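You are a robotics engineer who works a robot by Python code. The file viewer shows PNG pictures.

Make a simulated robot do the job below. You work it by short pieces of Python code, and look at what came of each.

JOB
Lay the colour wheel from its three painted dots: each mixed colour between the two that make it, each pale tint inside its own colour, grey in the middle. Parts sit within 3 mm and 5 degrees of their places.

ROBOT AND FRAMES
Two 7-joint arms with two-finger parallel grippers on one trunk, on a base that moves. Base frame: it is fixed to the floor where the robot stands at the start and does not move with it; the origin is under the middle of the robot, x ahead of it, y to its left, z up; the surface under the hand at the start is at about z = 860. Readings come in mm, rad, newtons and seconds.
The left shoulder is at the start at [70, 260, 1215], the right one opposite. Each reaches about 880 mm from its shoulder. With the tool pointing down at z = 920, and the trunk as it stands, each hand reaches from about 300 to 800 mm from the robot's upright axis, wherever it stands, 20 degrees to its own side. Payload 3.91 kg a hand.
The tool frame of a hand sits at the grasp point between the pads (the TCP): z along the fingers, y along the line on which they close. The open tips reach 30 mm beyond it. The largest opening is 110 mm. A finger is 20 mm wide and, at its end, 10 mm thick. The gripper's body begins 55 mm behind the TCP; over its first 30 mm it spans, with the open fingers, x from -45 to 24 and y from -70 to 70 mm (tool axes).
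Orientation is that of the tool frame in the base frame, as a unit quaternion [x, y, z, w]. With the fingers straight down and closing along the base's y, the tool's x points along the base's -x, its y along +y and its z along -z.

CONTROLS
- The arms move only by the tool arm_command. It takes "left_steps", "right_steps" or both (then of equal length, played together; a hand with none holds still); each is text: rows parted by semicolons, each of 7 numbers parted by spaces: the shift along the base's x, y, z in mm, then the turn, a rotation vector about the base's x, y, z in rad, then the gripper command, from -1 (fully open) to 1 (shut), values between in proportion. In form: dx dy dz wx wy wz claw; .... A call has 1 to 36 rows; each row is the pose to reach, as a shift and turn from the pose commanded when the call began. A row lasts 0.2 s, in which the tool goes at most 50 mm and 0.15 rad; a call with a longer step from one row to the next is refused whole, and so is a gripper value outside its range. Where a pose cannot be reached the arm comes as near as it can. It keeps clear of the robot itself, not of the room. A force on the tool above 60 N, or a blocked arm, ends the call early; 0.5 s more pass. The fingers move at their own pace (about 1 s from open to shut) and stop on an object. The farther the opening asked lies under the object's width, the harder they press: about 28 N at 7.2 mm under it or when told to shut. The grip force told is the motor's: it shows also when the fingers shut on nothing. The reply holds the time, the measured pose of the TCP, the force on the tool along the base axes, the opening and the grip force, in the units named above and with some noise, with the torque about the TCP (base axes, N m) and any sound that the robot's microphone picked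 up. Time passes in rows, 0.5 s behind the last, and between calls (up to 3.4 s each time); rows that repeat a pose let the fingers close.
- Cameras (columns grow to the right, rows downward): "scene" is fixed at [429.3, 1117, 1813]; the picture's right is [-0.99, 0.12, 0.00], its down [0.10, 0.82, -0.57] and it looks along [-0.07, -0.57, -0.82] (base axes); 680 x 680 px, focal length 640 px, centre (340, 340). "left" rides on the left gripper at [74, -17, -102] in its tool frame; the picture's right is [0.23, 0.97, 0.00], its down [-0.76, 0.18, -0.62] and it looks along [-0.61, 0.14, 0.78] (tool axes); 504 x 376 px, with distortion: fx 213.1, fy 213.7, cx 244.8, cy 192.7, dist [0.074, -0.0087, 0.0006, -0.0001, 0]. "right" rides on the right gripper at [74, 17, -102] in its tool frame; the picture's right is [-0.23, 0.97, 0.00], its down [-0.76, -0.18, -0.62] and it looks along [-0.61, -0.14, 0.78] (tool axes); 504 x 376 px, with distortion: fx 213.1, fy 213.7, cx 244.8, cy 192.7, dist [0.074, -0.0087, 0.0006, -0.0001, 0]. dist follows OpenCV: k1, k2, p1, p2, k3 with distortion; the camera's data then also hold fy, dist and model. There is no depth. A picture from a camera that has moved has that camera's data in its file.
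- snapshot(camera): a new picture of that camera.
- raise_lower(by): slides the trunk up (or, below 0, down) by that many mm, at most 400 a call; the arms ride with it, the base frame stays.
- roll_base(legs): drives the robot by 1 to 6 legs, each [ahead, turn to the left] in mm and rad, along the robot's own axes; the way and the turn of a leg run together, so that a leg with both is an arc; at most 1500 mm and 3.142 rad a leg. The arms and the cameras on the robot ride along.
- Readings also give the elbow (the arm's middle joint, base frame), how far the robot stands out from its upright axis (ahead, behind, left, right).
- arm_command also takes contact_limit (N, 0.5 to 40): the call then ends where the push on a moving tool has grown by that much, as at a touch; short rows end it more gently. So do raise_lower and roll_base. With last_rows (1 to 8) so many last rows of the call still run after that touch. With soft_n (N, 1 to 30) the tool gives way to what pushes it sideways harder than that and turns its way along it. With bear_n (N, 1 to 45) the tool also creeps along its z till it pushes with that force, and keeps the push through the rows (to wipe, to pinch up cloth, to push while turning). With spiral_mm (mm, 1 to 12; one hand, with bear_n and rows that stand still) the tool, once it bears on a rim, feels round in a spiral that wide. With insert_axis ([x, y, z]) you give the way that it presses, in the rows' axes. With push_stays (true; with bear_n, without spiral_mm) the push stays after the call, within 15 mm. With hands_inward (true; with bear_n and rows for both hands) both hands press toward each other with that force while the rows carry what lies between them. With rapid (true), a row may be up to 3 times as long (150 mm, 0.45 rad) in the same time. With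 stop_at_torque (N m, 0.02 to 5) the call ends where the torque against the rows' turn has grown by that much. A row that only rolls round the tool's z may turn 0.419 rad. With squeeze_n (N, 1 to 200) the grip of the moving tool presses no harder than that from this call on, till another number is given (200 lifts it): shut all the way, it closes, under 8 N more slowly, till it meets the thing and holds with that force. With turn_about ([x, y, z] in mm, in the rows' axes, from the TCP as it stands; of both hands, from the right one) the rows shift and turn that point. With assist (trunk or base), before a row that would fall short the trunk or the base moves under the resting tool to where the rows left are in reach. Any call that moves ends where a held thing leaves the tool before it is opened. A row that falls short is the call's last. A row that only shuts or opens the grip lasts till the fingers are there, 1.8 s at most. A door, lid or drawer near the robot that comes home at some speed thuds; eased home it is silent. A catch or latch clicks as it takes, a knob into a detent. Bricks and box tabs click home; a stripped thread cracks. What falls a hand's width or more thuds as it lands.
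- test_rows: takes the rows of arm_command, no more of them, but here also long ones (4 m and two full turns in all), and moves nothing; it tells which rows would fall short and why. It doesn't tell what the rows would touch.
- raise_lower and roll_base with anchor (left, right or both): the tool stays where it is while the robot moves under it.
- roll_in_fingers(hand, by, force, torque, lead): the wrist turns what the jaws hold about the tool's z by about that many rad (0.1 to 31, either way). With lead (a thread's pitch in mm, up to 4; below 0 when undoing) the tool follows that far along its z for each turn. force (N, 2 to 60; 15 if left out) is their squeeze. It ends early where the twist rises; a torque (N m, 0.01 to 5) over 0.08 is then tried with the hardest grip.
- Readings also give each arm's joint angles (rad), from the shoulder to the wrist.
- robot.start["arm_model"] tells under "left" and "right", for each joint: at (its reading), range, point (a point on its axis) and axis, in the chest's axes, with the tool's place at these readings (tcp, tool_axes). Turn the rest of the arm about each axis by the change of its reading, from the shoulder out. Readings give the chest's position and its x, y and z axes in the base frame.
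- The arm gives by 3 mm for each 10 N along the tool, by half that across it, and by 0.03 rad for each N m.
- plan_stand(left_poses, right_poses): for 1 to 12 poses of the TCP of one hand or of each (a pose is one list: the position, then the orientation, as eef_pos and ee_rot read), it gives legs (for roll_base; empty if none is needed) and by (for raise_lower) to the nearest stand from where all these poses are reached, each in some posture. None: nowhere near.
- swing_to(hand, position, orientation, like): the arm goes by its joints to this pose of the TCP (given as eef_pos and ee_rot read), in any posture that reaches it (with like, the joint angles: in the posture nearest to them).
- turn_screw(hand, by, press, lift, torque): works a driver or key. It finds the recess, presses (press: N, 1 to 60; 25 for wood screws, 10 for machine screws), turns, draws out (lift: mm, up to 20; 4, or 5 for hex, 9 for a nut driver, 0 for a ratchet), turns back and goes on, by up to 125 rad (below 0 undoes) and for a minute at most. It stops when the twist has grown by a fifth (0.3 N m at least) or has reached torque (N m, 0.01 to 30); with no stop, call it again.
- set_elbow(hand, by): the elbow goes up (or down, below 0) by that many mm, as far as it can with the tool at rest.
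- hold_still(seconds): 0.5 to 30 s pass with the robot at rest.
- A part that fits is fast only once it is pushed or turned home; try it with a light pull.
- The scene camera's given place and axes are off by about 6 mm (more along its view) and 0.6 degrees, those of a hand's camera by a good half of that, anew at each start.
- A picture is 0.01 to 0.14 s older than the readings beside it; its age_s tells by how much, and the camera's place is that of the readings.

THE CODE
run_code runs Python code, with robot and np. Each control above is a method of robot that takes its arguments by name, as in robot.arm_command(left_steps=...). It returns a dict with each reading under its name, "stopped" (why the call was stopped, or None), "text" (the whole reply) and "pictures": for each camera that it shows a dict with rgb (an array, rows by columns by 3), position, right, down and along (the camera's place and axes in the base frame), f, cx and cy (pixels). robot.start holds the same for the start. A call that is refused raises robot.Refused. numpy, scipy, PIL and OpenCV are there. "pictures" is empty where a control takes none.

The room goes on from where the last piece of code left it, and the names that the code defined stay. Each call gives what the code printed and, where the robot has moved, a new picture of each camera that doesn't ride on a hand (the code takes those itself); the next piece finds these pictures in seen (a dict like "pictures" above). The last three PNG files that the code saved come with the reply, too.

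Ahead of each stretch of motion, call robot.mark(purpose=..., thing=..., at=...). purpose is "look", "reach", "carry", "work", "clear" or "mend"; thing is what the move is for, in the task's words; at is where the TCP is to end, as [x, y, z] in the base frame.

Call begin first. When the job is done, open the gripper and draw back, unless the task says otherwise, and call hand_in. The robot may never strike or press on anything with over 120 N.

Request:
begin()

```text
The code runs in /workdir/runs/start0.
time: 0.0
left_eef_pos: [379.3, 461.1, 1121.1]
left_ee_rot: [0.001, 1.0, 0.0, 0.0]
left_contact_force: [0.0, 0.4, -0.5]
left_ft_torque: [0.0, 0.01, 0.01]
left_gripper_width: 109.8
left_grip_force: 0.1
left_joint angles: [-0.251, 2.22, 0.319, 2.149, -1.203, 0.517, 2.436]
left_elbow: [155.5, 556.9, 1437.5]
right_eef_pos: [455.2, 33.6, 1190.6]
right_ee_rot: [-0.001, 1.0, 0.0, 0.0]
right_contact_force: [0.3, -0.2, 0.1]
right_ft_torque: [0.0, -0.01, 0.03]
right_gripper_width: 110.2
right_grip_force: 0.0
right_joint angles: [2.388, -0.098, -1.923, 1.564, -1.122, 0.815, -3.009]
right_elbow: [333.8, -194.9, 1479.7]
trunk travel left (down, up): [-725.0, 215.0]
robot x, y, heading: [3.7, 0.8, -0.005]
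stands out: [503.0, 284.0, 640.0, 323.0]
chest position: [0.4, 0.8, 1214.8]
chest axes: [[1.0, 0.0, -0.0001], [0.0, 1.0, -0.0002], [0.0001, 0.0002, 1.0]]
at 0 s; pictures: scene
```

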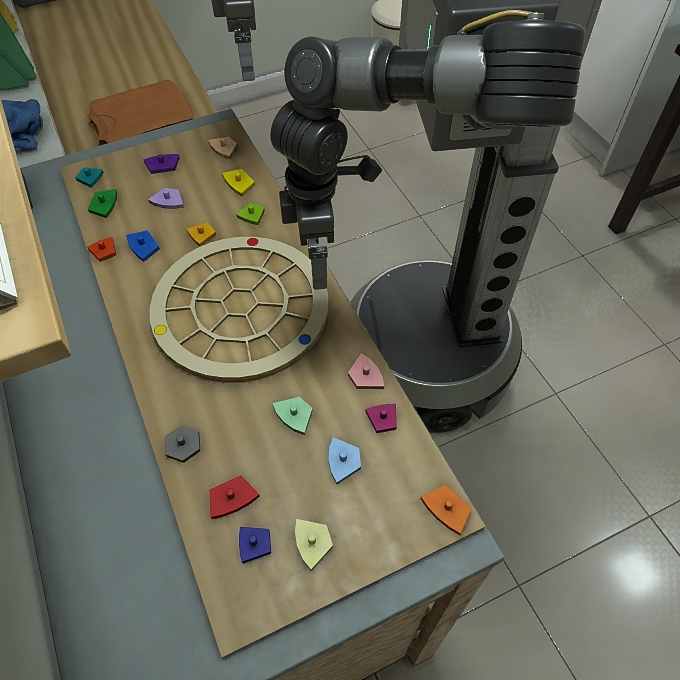

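```python
import numpy as np, cv2
from PIL import Image
print(robot.start.keys())
S=robot.start['pictures']['scene']
for k,v in S.items():
    if k!='rgb': print(k,v)
def save(img,name,box=None,s=1):
    im=Image.fromarray(img)
    if box: im=im.crop(box)
    if s!=1: im=im.resize((int(im.width*s),int(im.height*s)),Image.BICUBIC)
    im.save(name)
save(S['rgb'],'a.png',(50,110,350,400),4)
L=robot.snapshot(camera='left'); R=robot.snapshot(camera='right')
print(L.keys()); 
L0=L['pictures']['left']; R0=R['pictures']['right']
print({k:v for k,v in L0.items() if k!='rgb'})
print({k:v for k,v in R0.items() if k!='rgb'})
save(L0['rgb'],'b.png',None,2.4); save(R0['rgb'],'c.png',None,2.4)
print(robot.start['arm_model'])
```

```text
dict_keys(['stopped', 'text', 'time', 'left_eef_pos', 'left_ee_rot', 'left_contact_force', 'left_ft_torque', 'left_gripper_width', 'left_grip_force', 'left_joint angles', 'left_elbow', 'right_eef_pos', 'right_ee_rot', 'right_contact_force', 'right_ft_torque', 'right_gripper_width', 'right_grip_force', 'right_joint angles', 'right_elbow', 'trunk travel left (down, up)', 'robot x, y, heading', 'stands out', 'chest position', 'chest axes', 'pictures', 'arm_model'])
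position [ 429.3 1117.  1813. ]
right [-0.9923  0.1235  0.    ]
down [ 0.1015  0.8152 -0.5703]
along [-0.0704 -0.5659 -0.8214]
f 639.5
cx 340.0
cy 340.0
age_s 0.07
dict_keys(['stopped', 'text', 'taken', 'pictures'])
{'position': array([ 305.7,  443.1, 1221.6]), 'right': array([-0.2259,  0.9741,  0.0023]), 'down': array([0.7616, 0.1751, 0.624 ]), 'along': array([ 0.6074,  0.1426, -0.7815]), 'f': 213.1, 'cx': 244.8, 'cy': 192.7, 'fy': 213.7, 'dist': array([ 0.074 , -0.0087,  0.0006, -0.0001,  0.    ]), 'model': 'radial', 'age_s': 0.023}
{'position': array([ 382. ,   50.2, 1290.9]), 'right': array([2.258e-01, 9.742e-01, 7.000e-04]), 'down': array([ 0.7617, -0.1771,  0.6234]), 'along': array([ 0.6074, -0.1402, -0.782 ]), 'f': 213.1, 'cx': 244.8, 'cy': 192.7, 'fy': 213.7, 'dist': array([ 0.074 , -0.0087,  0.0006, -0.0001,  0.    ]), 'model': 'radial', 'age_s': 0.017}
{'left': {'at': [-0.25115, 2.21936, 0.31992, 2.1478, -1.20183, 0.51662, 2.43578], 'range': [[-1.15192, 2.96706], [-0.40143, 2.56563], [-2.56563, 2.56563], [0.03491, 2.51327], [-1.46608, 1.46608], [-2.00713, 2.00713], [-3.00197, 3.00197]], 'point': [[69.8, 187.5, 0.1], [69.8, 259.9, 0.1], [86.9, 350.3, 66.6], [157.1, 555.5, 221.9], [349.5, 435.1, 164.4], [378.7, 460.0, 97.0], [378.7, 460.0, 42.0]], 'axis': [[0.0, -1.0, -0.0002], [0.9687, 0.0001, -0.2484], [-0.1501, -0.7968, -0.5853], [0.1167, 0.5736, -0.8108], [-0.6614, -0.5641, -0.4943], [-0.649, 0.7608, 0.0], [-0.0003, -0.0003, 1.0]], 'slides': [False, False, False, False, False, False, False], 'tcp': [378.7, 460.1, -93.0], 'tool_axes': [[-1.0, -0.0005, -0.0003], [-0.0005, 1.0, 0.0003], [0.0003, 0.0003, -1.0]]}, 'right': {'at': [2.38813, -0.09809, -1.92283, 1.56312, -1.1219, 0.81559, -3.00877], 'range': [[-1.15192, 2.96706], [-0.40143, 2.56563], [-2.56563, 2.56563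], [0.03491, 2.51327], [-1.46608, 1.46608], [-2.00713, 2.00713], [-3.00197, 3.00197]], 'point': [[69.8, -188.1, 0.0], [69.8, -260.4, 0.0], [147.1, -249.3, 82.4], [333.3, -194.5, 265.3], [399.3, 25.3, 219.0], [455.3, 32.8, 165.8], [455.3, 32.8, 110.8]], 'axis': [[0.0, -1.0, -0.0002], [0.7294, 0.0002, -0.6841], [0.6808, 0.0978, 0.7259], [-0.7078, 0.343, 0.6176], [0.6793, 0.0906, 0.7282], [-0.1326, 0.9912, 0.0003], [0.0002, 0.0003, -1.0]], 'slides': [False, False, False, False, False, False, False], 'tcp': [455.3, 32.9, -24.2], 'tool_axes': [[-1.0, -0.0002, -0.0002], [-0.0002, 1.0, 0.0003], [0.0002, 0.0003, -1.0]]}}
at 0 s; pictures: a.png, b.png, c.png
```

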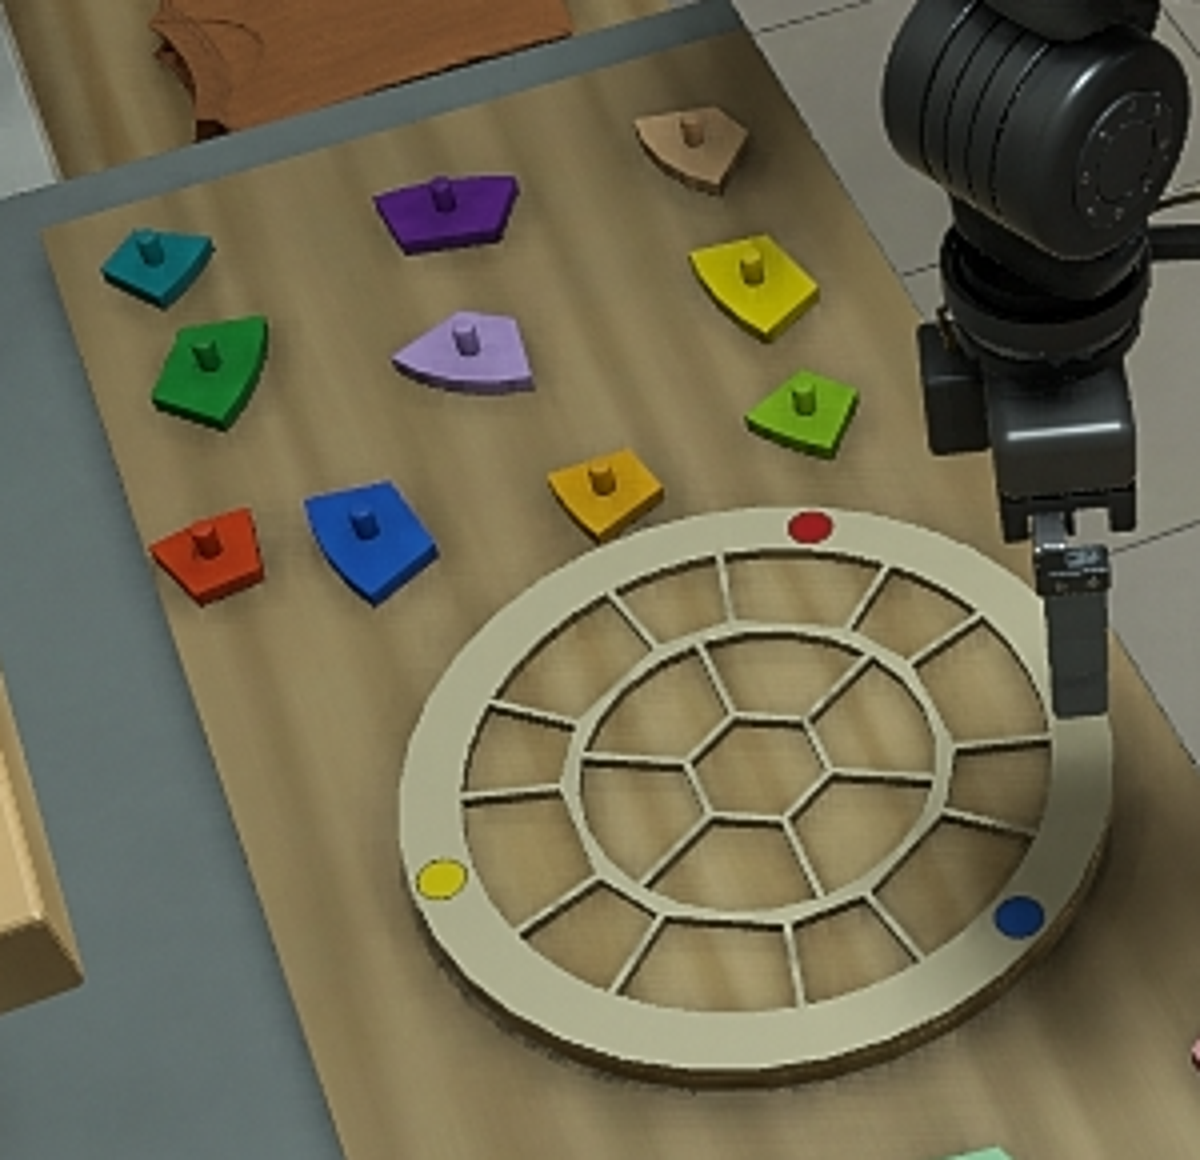

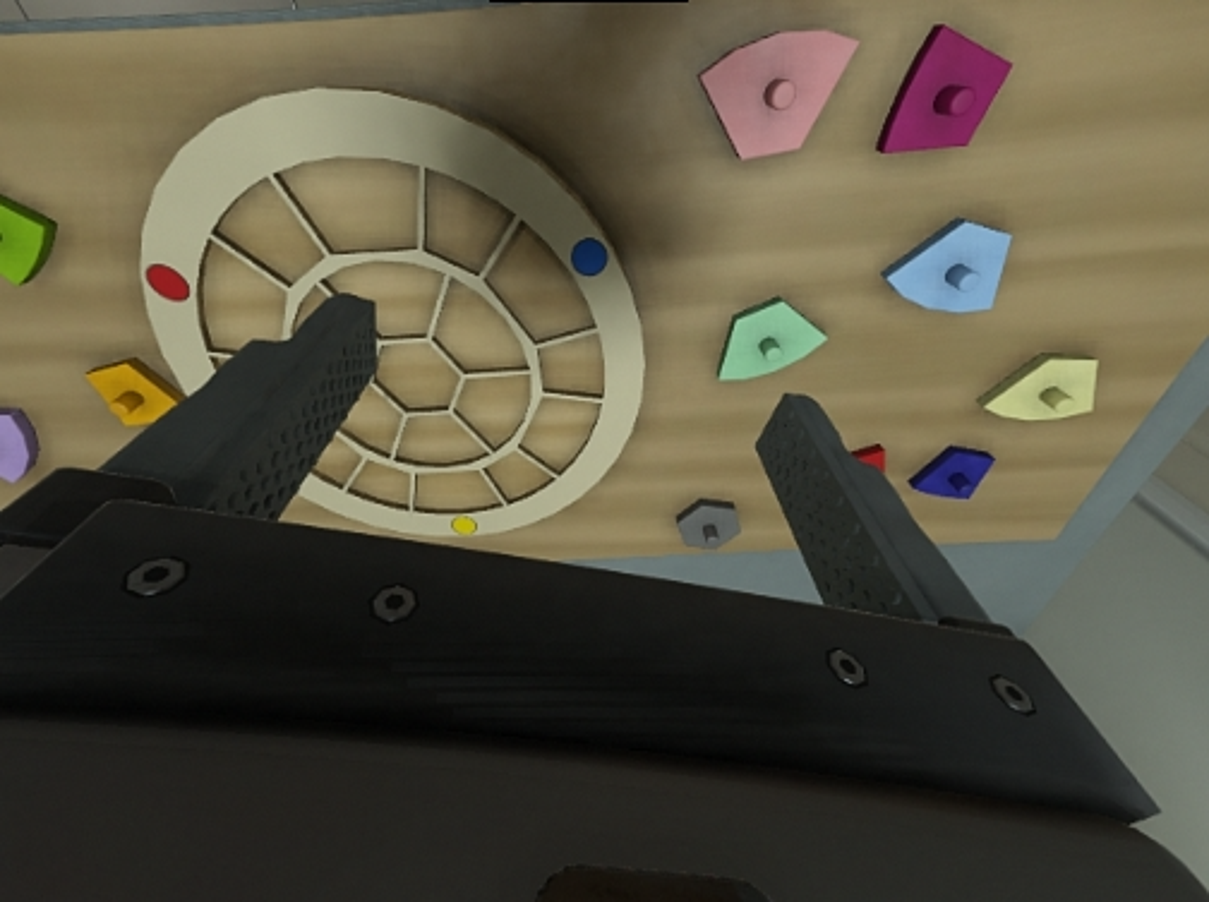

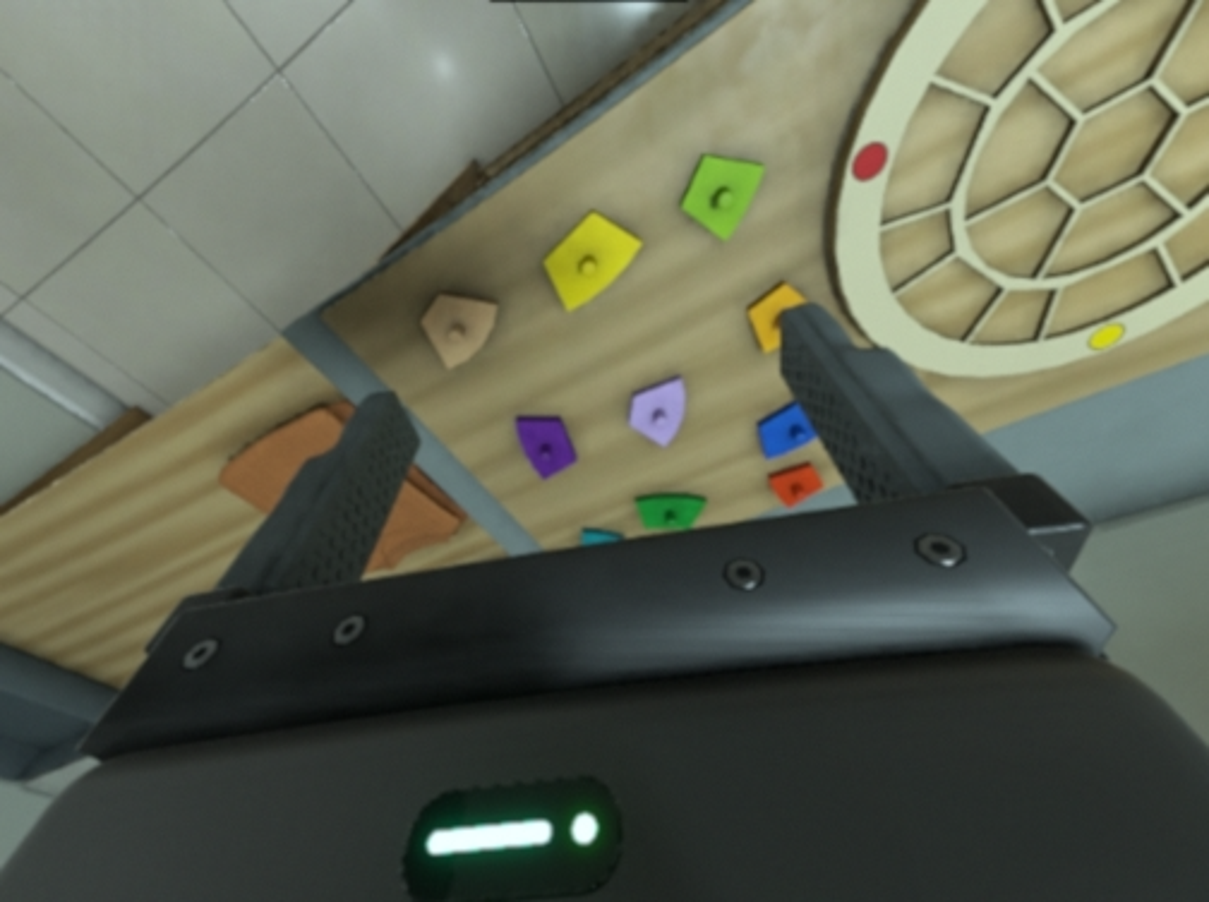

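```python
def snap(cam,n=1):
    ps=[robot.snapshot(camera=cam)['pictures'][cam] for i in range(n)]
    P=dict(ps[0])
    P['rgb']=np.mean([p['rgb'].astype(np.float32) for p in ps],0).round().astype(np.uint8)
    for k in ('position','right','down','along'): P[k]=np.mean([p[k] for p in ps],0)
    return P
S0=snap('scene',8); L0=snap('left',8); R0=snap('right',8)
def camR(P):
    M=np.array([P['right'],P['down'],P['along']],float)
    u,s,vt=np.linalg.svd(M); return u@vt
def proj(P,X):
    X=np.asarray(X,float); c=(X-P['position'])@camR(P).T
    x=c[...,0]/c[...,2]; y=c[...,1]/c[...,2]
    if 'dist' in P:
        k1,k2,p1,p2,k3=P['dist']; r2=x*x+y*y; g=1+k1*r2+k2*r2**2+k3*r2**3
        x,y=x*g+2*p1*x*y+p2*(r2+2*x*x), y*g+p1*(r2+2*y*y)+2*p2*x*y
    return np.stack([P['f']*x+P['cx'],P.get('fy',P['f'])*y+P['cy']],-1)
def ray(P,uv):
    uv=np.asarray(uv,float)
    xd=(uv[...,0]-P['cx'])/P['f']; yd=(uv[...,1]-P['cy'])/P.get('fy',P['f'])
    x,y=xd.copy(),yd.copy()
    if 'dist' in P:
        k1,k2,p1,p2,k3=P['dist']
        for i in range(30):
            r2=x*x+y*y; g=1+k1*r2+k2*r2**2+k3*r2**3
            x=(xd-(2*p1*x*y+p2*(r2+2*x*x)))/g; y=(yd-(p1*(r2+2*y*y)+2*p2*x*y))/g
    return np.stack([x,y,np.ones_like(x)],-1)@camR(P)
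def bp(P,uv,z):
    d=ray(P,uv); t=(z-P['position'][2])/d[...,2]
    return P['position']+d*t[...,None]
def rect(P,x0,x1,y0,y1,z,s=1):
    # image: up = +x, left = +y
    xs=x1-(np.arange(int((x1-x0)*s))+.5)/s; ys=y1-(np.arange(int((y1-y0)*s))+.5)/s
    X,Y=np.meshgrid(xs,ys,indexing='ij')
    uv=proj(P,np.stack([X,Y,np.full_like(X,z)],-1)).astype(np.float32)
    return cv2.remap(P['rgb'],uv[...,0],uv[...,1],cv2.INTER_CUBIC)
save(rect(S0,200,900,-300,950,868,1.2),'a.png')
save(rect(L0,200,900,-300,950,868,1.2),'b.png')
save(rect(R0,200,900,-300,950,868,1.2),'c.png')
```

```text
at 0 s; pictures: a.png, b.png, c.png
```

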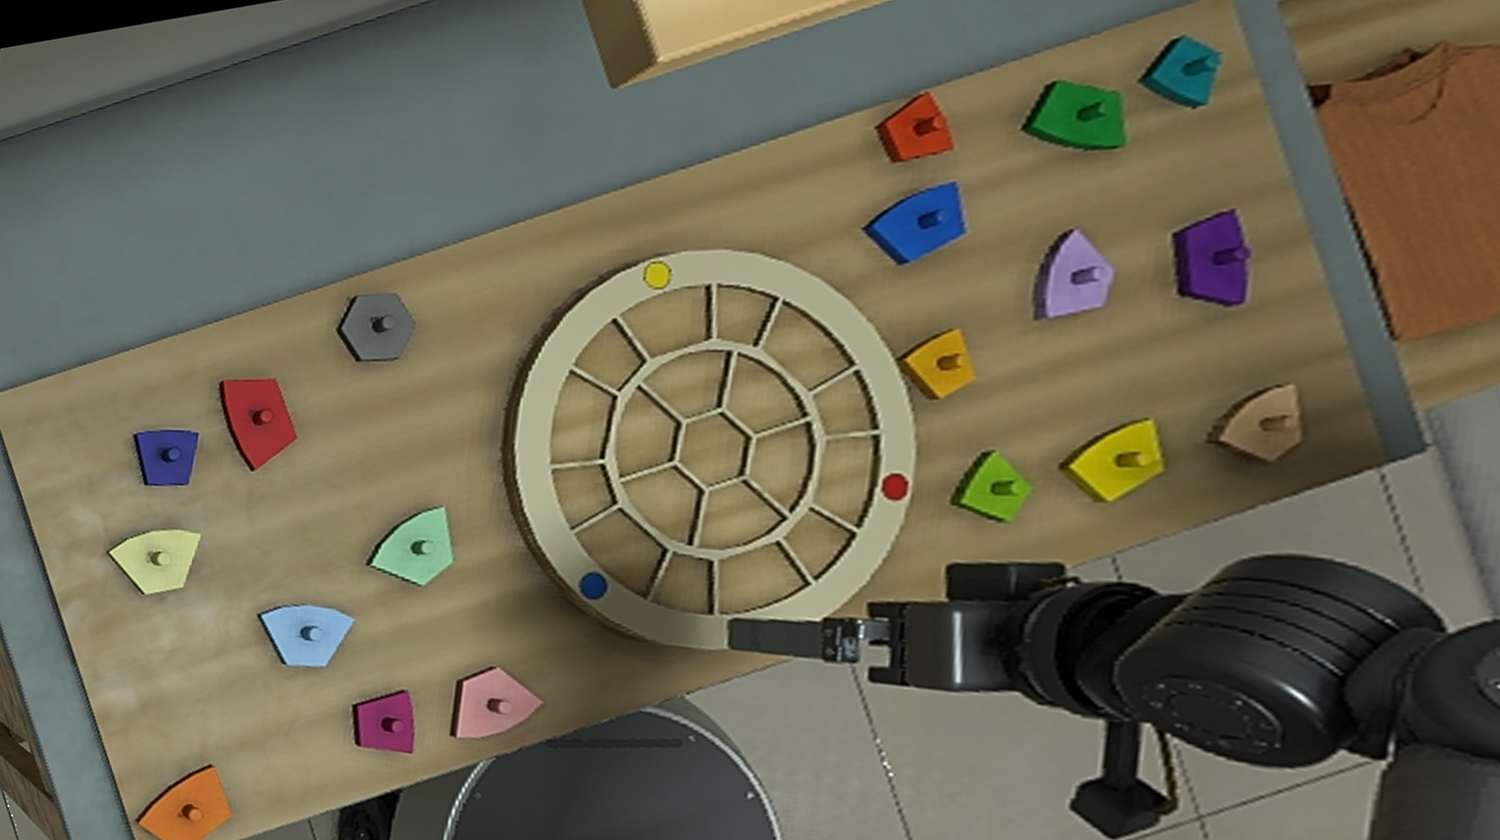

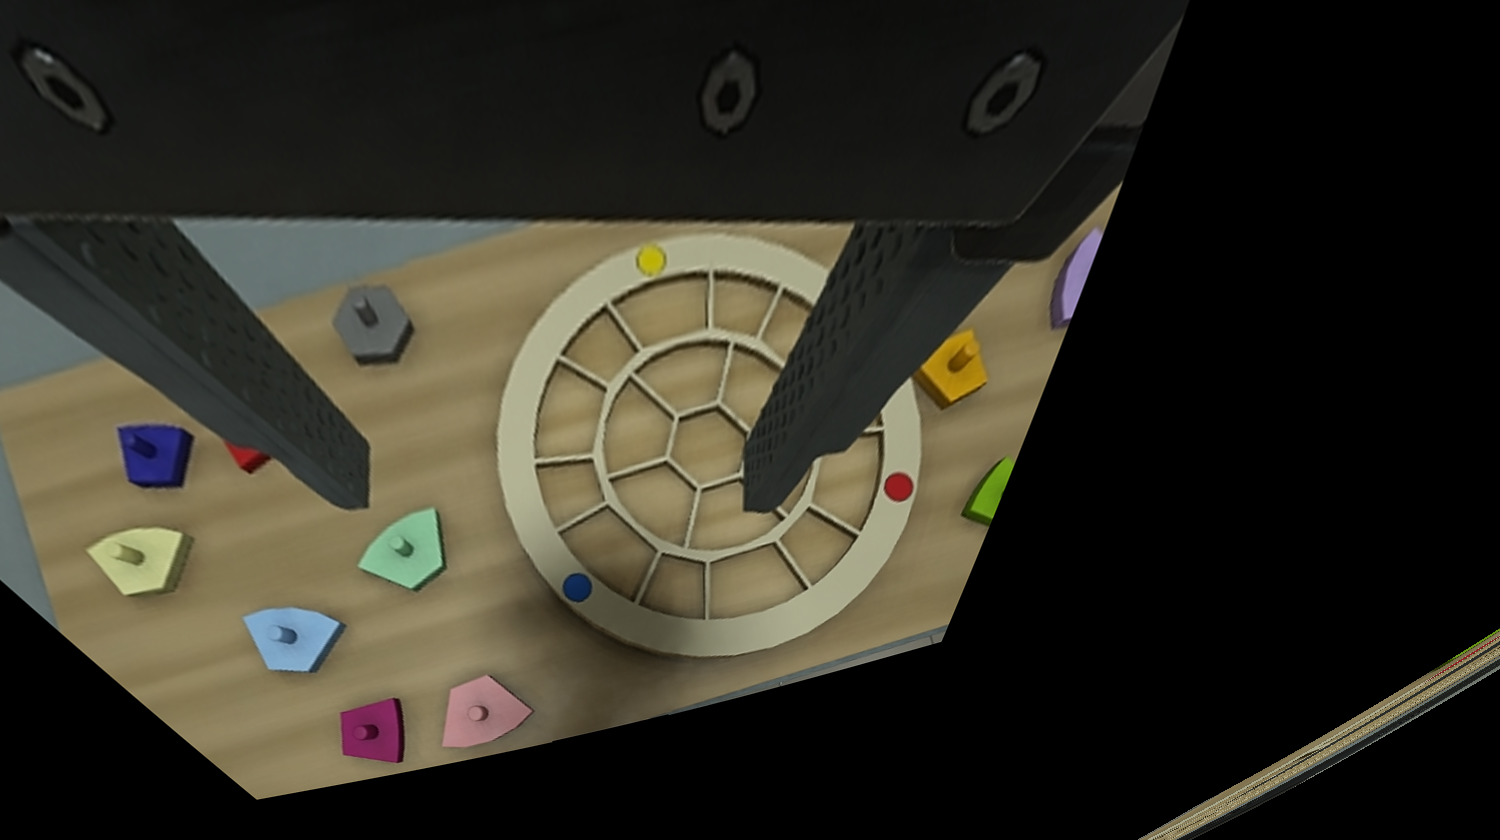

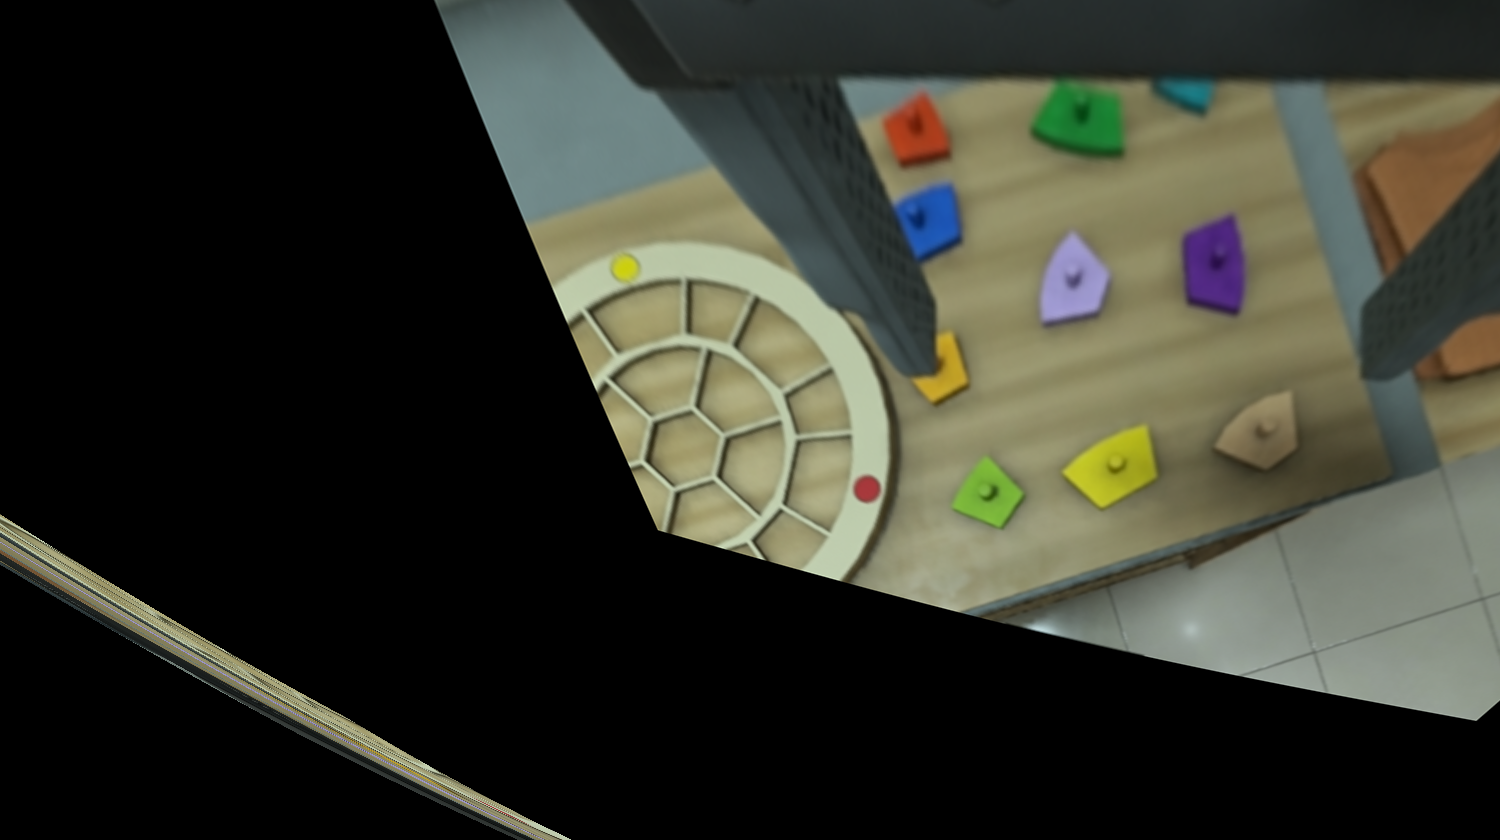

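```python
from scipy import ndimage as ndi, optimize as opt
def blob(P,uv,r=8,tol=40):
    im=P['rgb'].astype(float); u,v=int(round(uv[0])),int(round(uv[1]))
    c=im[v-1:v+2,u-1:u+2].reshape(-1,3).mean(0)
    sub=im[v-r:v+r+1,u-r:u+r+1]; d=np.linalg.norm(sub-c,axis=2)
    lab,n=ndi.label(d<tol); m=lab==lab[r,r]; m=ndi.binary_fill_holes(m)
    yy,xx=np.nonzero(m); return np.array([xx.mean()+u-r,yy.mean()+v-r])
def tri(obs):
    A=np.zeros((3,3)); b=np.zeros(3)
    for P,uv in obs:
        d=ray(P,np.array(uv,float)); d/=np.linalg.norm(d); M=np.eye(3)-np.outer(d,d); A+=M; b+=M@P['position']
    X=np.linalg.solve(A,b); return X,[np.round(proj(P,X)-uv,1) for P,uv in obs]
dS={'r':blob(S0,(252,241)),'y':blob(S0,(160,329)),'b':blob(S0,(304,339))}
dL={'r':blob(L0,(70,117),12),'y':blob(L0,(193,218),12),'b':blob(L0,(245,107),12)}
dR={'r':blob(R0,(362,67),12),'y':blob(R0,(461,140),12)}
for k in 'ryb':
    o=[(S0,dS[k]),(L0,dL[k])]+([(R0,dR[k])] if k in dR else [])
    print(k,tri(o)); 
    if k in dR: print('  LR',tri(o[1:]))
save(S0['rgb'],'a.png',(140,330,520,600),3.5)
save(rect(S0,330,720,160,550,888,3),'b.png')
save(S0['rgb'],'c.png',(0,0,200,680),2)
```

```text
r (array([488.24984939, 217.55471453, 885.46326494]), [array([ 2.4, -1.4]), array([4.3, 3.2]), array([-1.8,  1. ])])
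  LR (array([483.84519136, 216.91810694, 891.35613342]), [array([0.5, 1.6]), array([-0.4, -1.5])])
y (array([665.3075235 , 412.11414545, 884.29316226]), [array([ 0.7, -1.1]), array([1.6, 0.3]), array([-1.7,  0.6])])
  LR (array([660.38433245, 409.31608506, 889.61400251]), [array([0. , 0.3]), array([-0.2, -0.3])])
b (array([409.57923209, 466.83699412, 881.5044294 ]), [array([1.7, 0.6]), array([-1.1,  1.9])])
at 0 s; pictures: a.png, b.png, c.png
```

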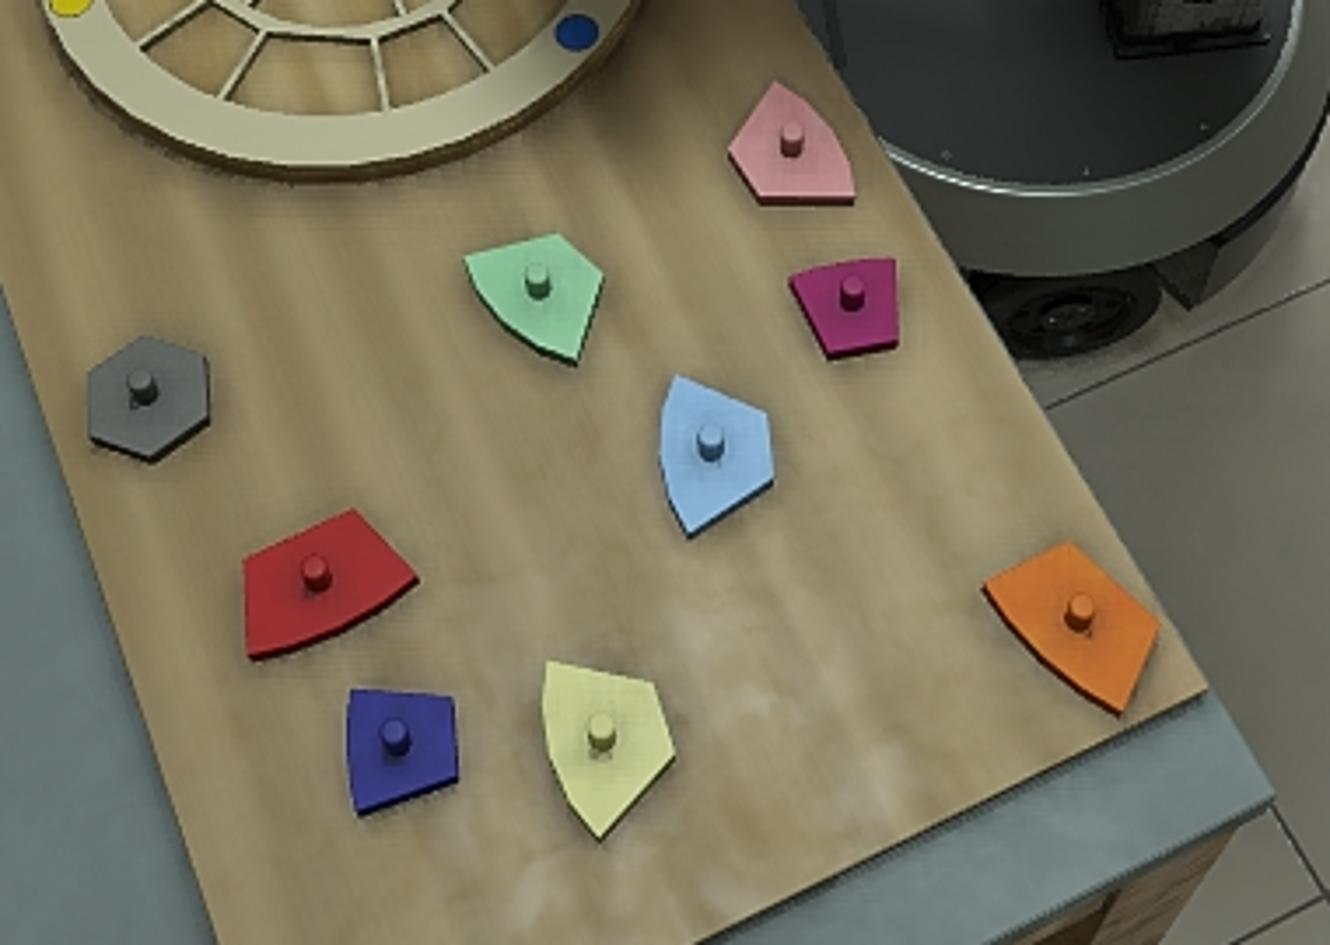

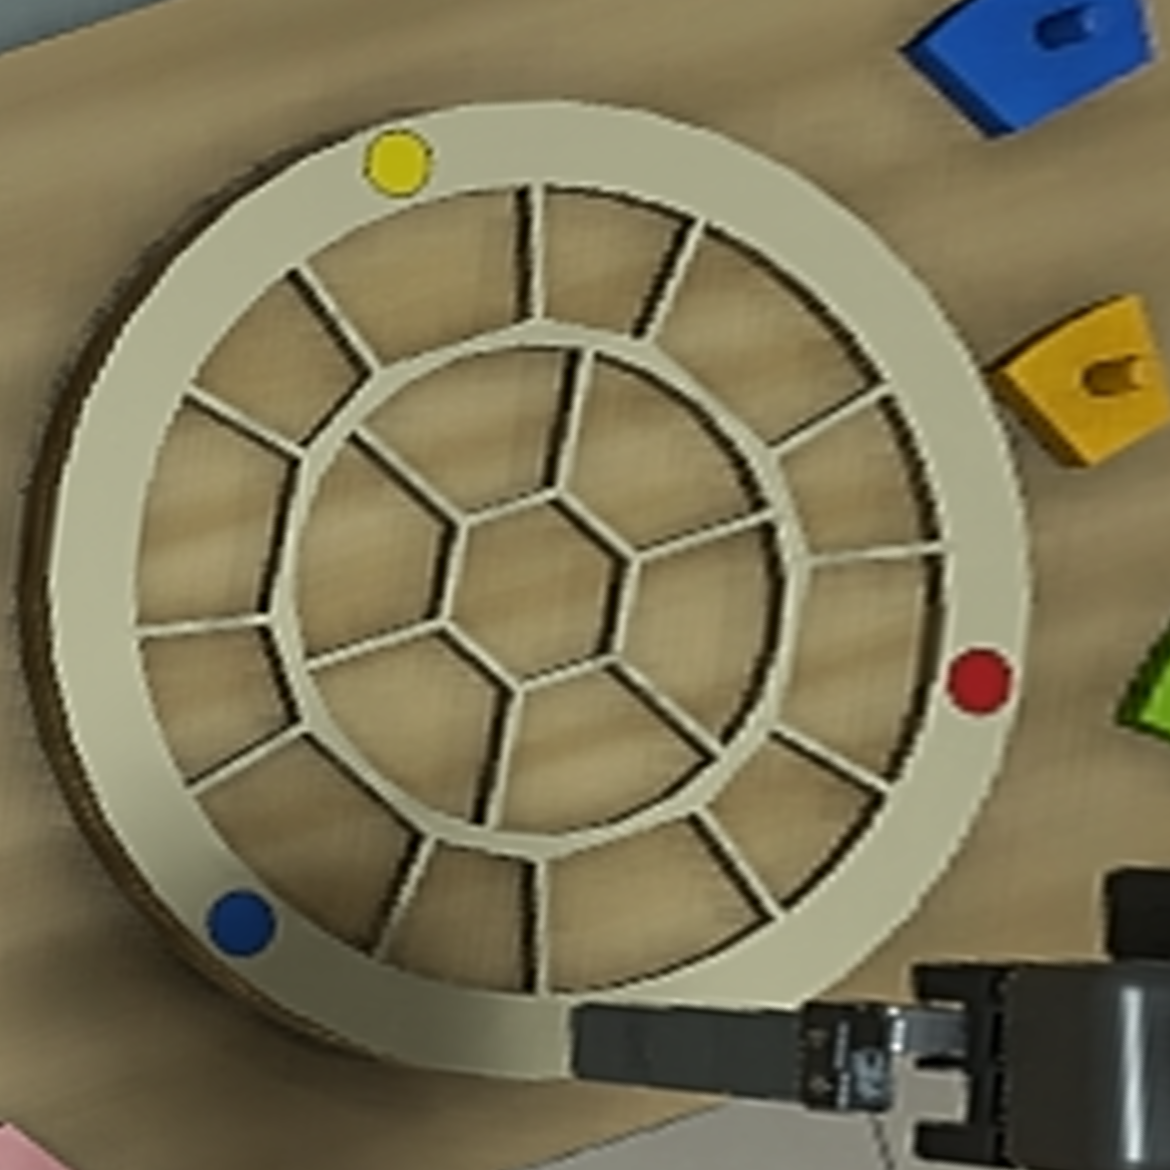

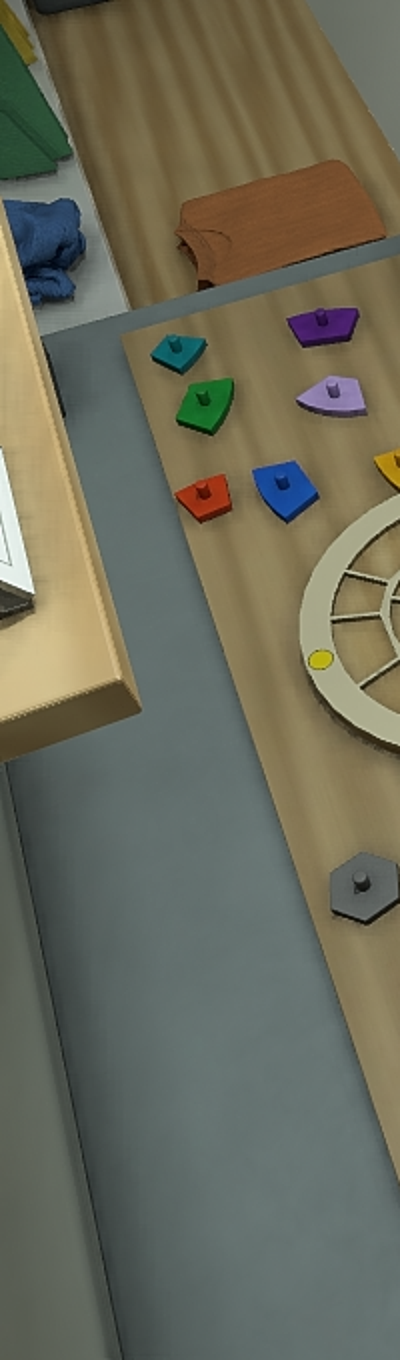

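```python
src=r'''
import numpy as np, cv2
from scipy import ndimage as ndi, optimize as opt
from scipy.spatial.transform import Rotation as Rot
D=np.pi/180
def R2(a): return np.array([[np.cos(a),-np.sin(a)],[np.sin(a),np.cos(a)]])
def sector(half,g,din,rout,nseg):
    # outline (ccw) of a cell or piece, axis along +x, wheel centre at the origin
    u=np.array([np.cos(half),np.sin(half)]); n=np.array([np.sin(half),-np.cos(half)])
    s=(din-g*n[0])/u[0]; A=s*u+g*n
    s=np.sqrt(rout**2-g*g); B=s*u+g*n; b=np.arctan2(B[1],B[0])
    an=np.linspace(-b,b,nseg+1)
    return np.vstack([[A[0],-A[1]],np.c_[rout*np.cos(an),rout*np.sin(an)],A])
def hexa(ap):
    an=(30+60*np.arange(6))*D; r=ap/np.cos(30*D); return np.c_[r*np.cos(an),r*np.sin(an)]
def samp(poly,fr):
    pts=[];nr=[]
    for i in range(len(poly)):
        a,b=poly[i],poly[(i+1)%len(poly)]; t=(b-a)/np.linalg.norm(b-a)
        f=np.asarray(fr[i])[:,None]
        pts.append(a+(b-a)*f); nr.append(np.tile([t[1],-t[0]],(len(f),1)))
    return np.vstack(pts),np.vstack(nr)
def fracs(kind,nseg):
    l=lambda n,m=.12: np.linspace(m,1-m,n)
    if kind=='hex': return [l(7,.15)]*6
    return [l(10)]+[l(3,.2)]*nseg+[l(10)]+[l(8,.14)]
NSEG={'big':4,'small':4,'tint':4}
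def cellpoly(kind,p):
    if kind=='hex': return hexa(p['w_hex'])
    if kind=='big': return sector(p['half']*D,p['w_g'],p['w_dbig'],p['w_rout'],NSEG[kind])
    if kind=='small': return sector((30-p['half'])*D,p['w_g'],p['w_dsmall'],p['w_rout'],NSEG[kind])
    return sector(30*D,p['w_g'],p['w_dtint'],p['w_rtint'],NSEG[kind])
def piecepoly(kind,p):
    # relative to the knob
    if kind=='hex': return hexa(p['p_hex'])
    if kind=='big': q=sector(p['half']*D,p['p_g'],p['p_dbig'],p['p_rout'],NSEG[kind])
    elif kind=='small': q=sector((30-p['half'])*D,p['p_g'],p['p_dsmall'],p['p_rout'],NSEG[kind])
    else: q=sector(30*D,p['p_g'],p['p_dtint'],p['p_rtint'],NSEG[kind])
    return q-[p['k_'+kind],0]
RING=['red','redorange','orange','amber','yellow','lime','green','teal','blue','indigo','purple','magenta']
TINT=['pink','peach','paleyellow','mint','lightblue','lavender']
CELL={n:(('big' if i%2==0 else 'small'),30*i*D) for i,n in enumerate(RING)}
CELL.update({n:('tint',60*i*D) for i,n in enumerate(TINT)}); CELL['grey']=('hex',0.)
'''
exec(src)
par=dict(half=18.7,w_g=1.7,w_dbig=86,w_dsmall=88.5,w_rout=135.5,w_dtint=31,w_rtint=81.5,w_hex=27.5,w_R=163.3,w_dot=150.6,
 p_g=3.2,p_dbig=87.5,p_dsmall=90,p_rout=134,p_dtint=32.5,p_rtint=80,p_hex=26,k_big=111,k_small=112,k_tint=57,k_hex=0,
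 wx=523.7,wy=370.7,wa=-101.9*D,wz=888,pz=876,kr=6,kh=18,pt=8)
# colour segmentation of the tops in the scene picture, rectified
seeds=dict(redorange=(96,251),blue=(147,251),green=(104,209),teal=(94,179),lavender=(175,200),purple=(170,162),amber=(204,238),lime=(256,216),yellow=(243,186),peach=(227,152),
 grey=(183,453),red=(240,491),indigo=(262,546),paleyellow=(318,548),mint=(295,421),lightblue=(340,468),magenta=(385,423),pink=(371,381),orange=(456,511))
s=2; RS=rect(S0,150,920,-300,950,876,s)
def w2r(X): return np.stack([(950-X[...,1])*s-.5,(920-X[...,0])*s-.5],-1)
def r2w(u): return np.stack([920-(u[...,1]+.5)/s,950-(u[...,0]+.5)/s],-1)
vis=RS.copy(); init={}
for n,uv in seeds.items():
    c=np.round(w2r(bp(S0,np.array(uv,float),876))).astype(int); r=130
    x0,y0=max(c[0]-r,0),max(c[1]-r,0)
    sub=RS[y0:c[1]+r,x0:c[0]+r].astype(float); col=np.median(RS[c[1]-3:c[1]+4,c[0]-3:c[0]+4].reshape(-1,3),0)
    m=np.linalg.norm(sub-col,axis=2)<(16 if n=='peach' else 26)
    lab,_=ndi.label(m); m=lab==lab[c[1]-y0,c[0]-x0]
    yy,xx=np.nonzero(m); hull=cv2.convexHull(np.c_[xx+x0,yy+y0].astype(np.int32))
    M=np.zeros(RS.shape[:2],np.uint8); cv2.fillPoly(M,[hull],1)
    yy,xx=np.nonzero(M); cen=r2w(np.array([xx.mean(),yy.mean()]))
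    best=None; kind=CELL[n][0]; q=piecepoly(kind,par); mo=cv2.moments(q.astype(np.float32)); qc=np.array([mo['m10'],mo['m01']])/mo['m00']
    H=r2w(hull[:,0].astype(float)).astype(np.float32)
    for a in np.arange(0,360,1)*D:
        Q=((q-qc)@R2(a).T+cen).astype(np.float32); ar,_=cv2.intersectConvexConvex(Q,H)
        if best is None or ar>best[0]: best=(ar,a)
    a=best[1]; k=cen-R2(a)@qc; init[n]=(k[0],k[1],a,col)
    print(n,kind,k.round(1),round(a/D),'iou',round(best[0]/(mo['m00']+cv2.contourArea(H)-best[0]),2),'area',round(cv2.contourArea(H)),round(mo['m00']),col, 'cen',qc.round(1))
    cv2.polylines(vis,[np.round(w2r(q@R2(a).T+k)).astype(np.int32)],True,(255,255,255),1)
save(vis,'a.png',(0,500,1250,1540)); save(vis,'b.png',(1400,0,2400,1000))
```

```text
redorange small [788.3 192.6] 294 iou 0.9 area 1832 1647 [151.  47.  19.] cen [ 1.3 -0. ]
blue big [711.8 189.6] 26 iou 0.88 area 2627 2978 [ 24.  76. 158.] cen [0.3 0. ]
green big [800.5  57.1] 168 iou 0.96 area 2848 2978 [ 21. 111.  40.] cen [0.3 0. ]
teal small [838.9 -31.3] 154 iou 0.9 area 1806 1647 [21. 89. 94.] cen [ 1.3 -0. ]
lavender tint [665.8  60.3] 73 iou 0.96 area 2529 2434 [146. 131. 177.] cen [0.9 0. ]
purple big [681.8 -53.7] 275 iou 0.91 area 2705 2978 [ 75.  32. 111.] cen [0.3 0. ]
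amber small [594.3 171.2] 30 iou 0.91 area 1800 1647 [180. 140.  36.] cen [ 1.3 -0. ]
lime small [490.5 126.7] 55 iou 0.9 area 1738 1647 [100. 147.  22.] cen [ 1.3 -0. ]
yellow big [515.2  26.9] 26 iou 0.79 area 2348 2978 [174. 165.   5.] cen [0.3 0. ]
peach tint [547.9 -94. ] 42 iou 0.7 area 2003 2434 [125. 103.  72.] cen [0.9 0. ]
grey hex [626.6 637.7] 5 iou 0.88 area 2675 2342 [ 95. 100.  97.] cen [-0.  0.]
red big [550.4 737.1] 110 iou 0.97 area 2919 2978 [150.  49.  50.] cen [0.3 0. ]
indigo small [517.7 812.9] 0 iou 0.9 area 1739 1647 [ 56.  60. 126.] cen [ 1.3 -0. ]
paleyellow tint [433.6 819. ] 12 iou 0.96 area 2502 2434 [184. 191. 138.] cen [0.9 0. ]
mint tint [443.  604.1] 40 iou 0.96 area 2466 2434 [132. 186. 147.] cen [0.9 0. ]
lightblue tint [371.8 697.1] 357 iou 0.95 area 2534 2434 [133. 173. 206.] cen [0.9 0. ]
magenta small [297.8 632.4] 274 iou 0.91 area 1800 1647 [131.  48.  95.] cen [ 1.3 -0. ]
pink tint [314.5 545.1] 206 iou 0.91 area 2352 2434 [186. 135. 136.] cen [0.9 0. ]
orange big [224.7 794.6] 37 iou 0.96 area 2872 2978 [182. 106.  48.] cen [0.3 0. ]
at 0 s; pictures: a.png, b.png
```

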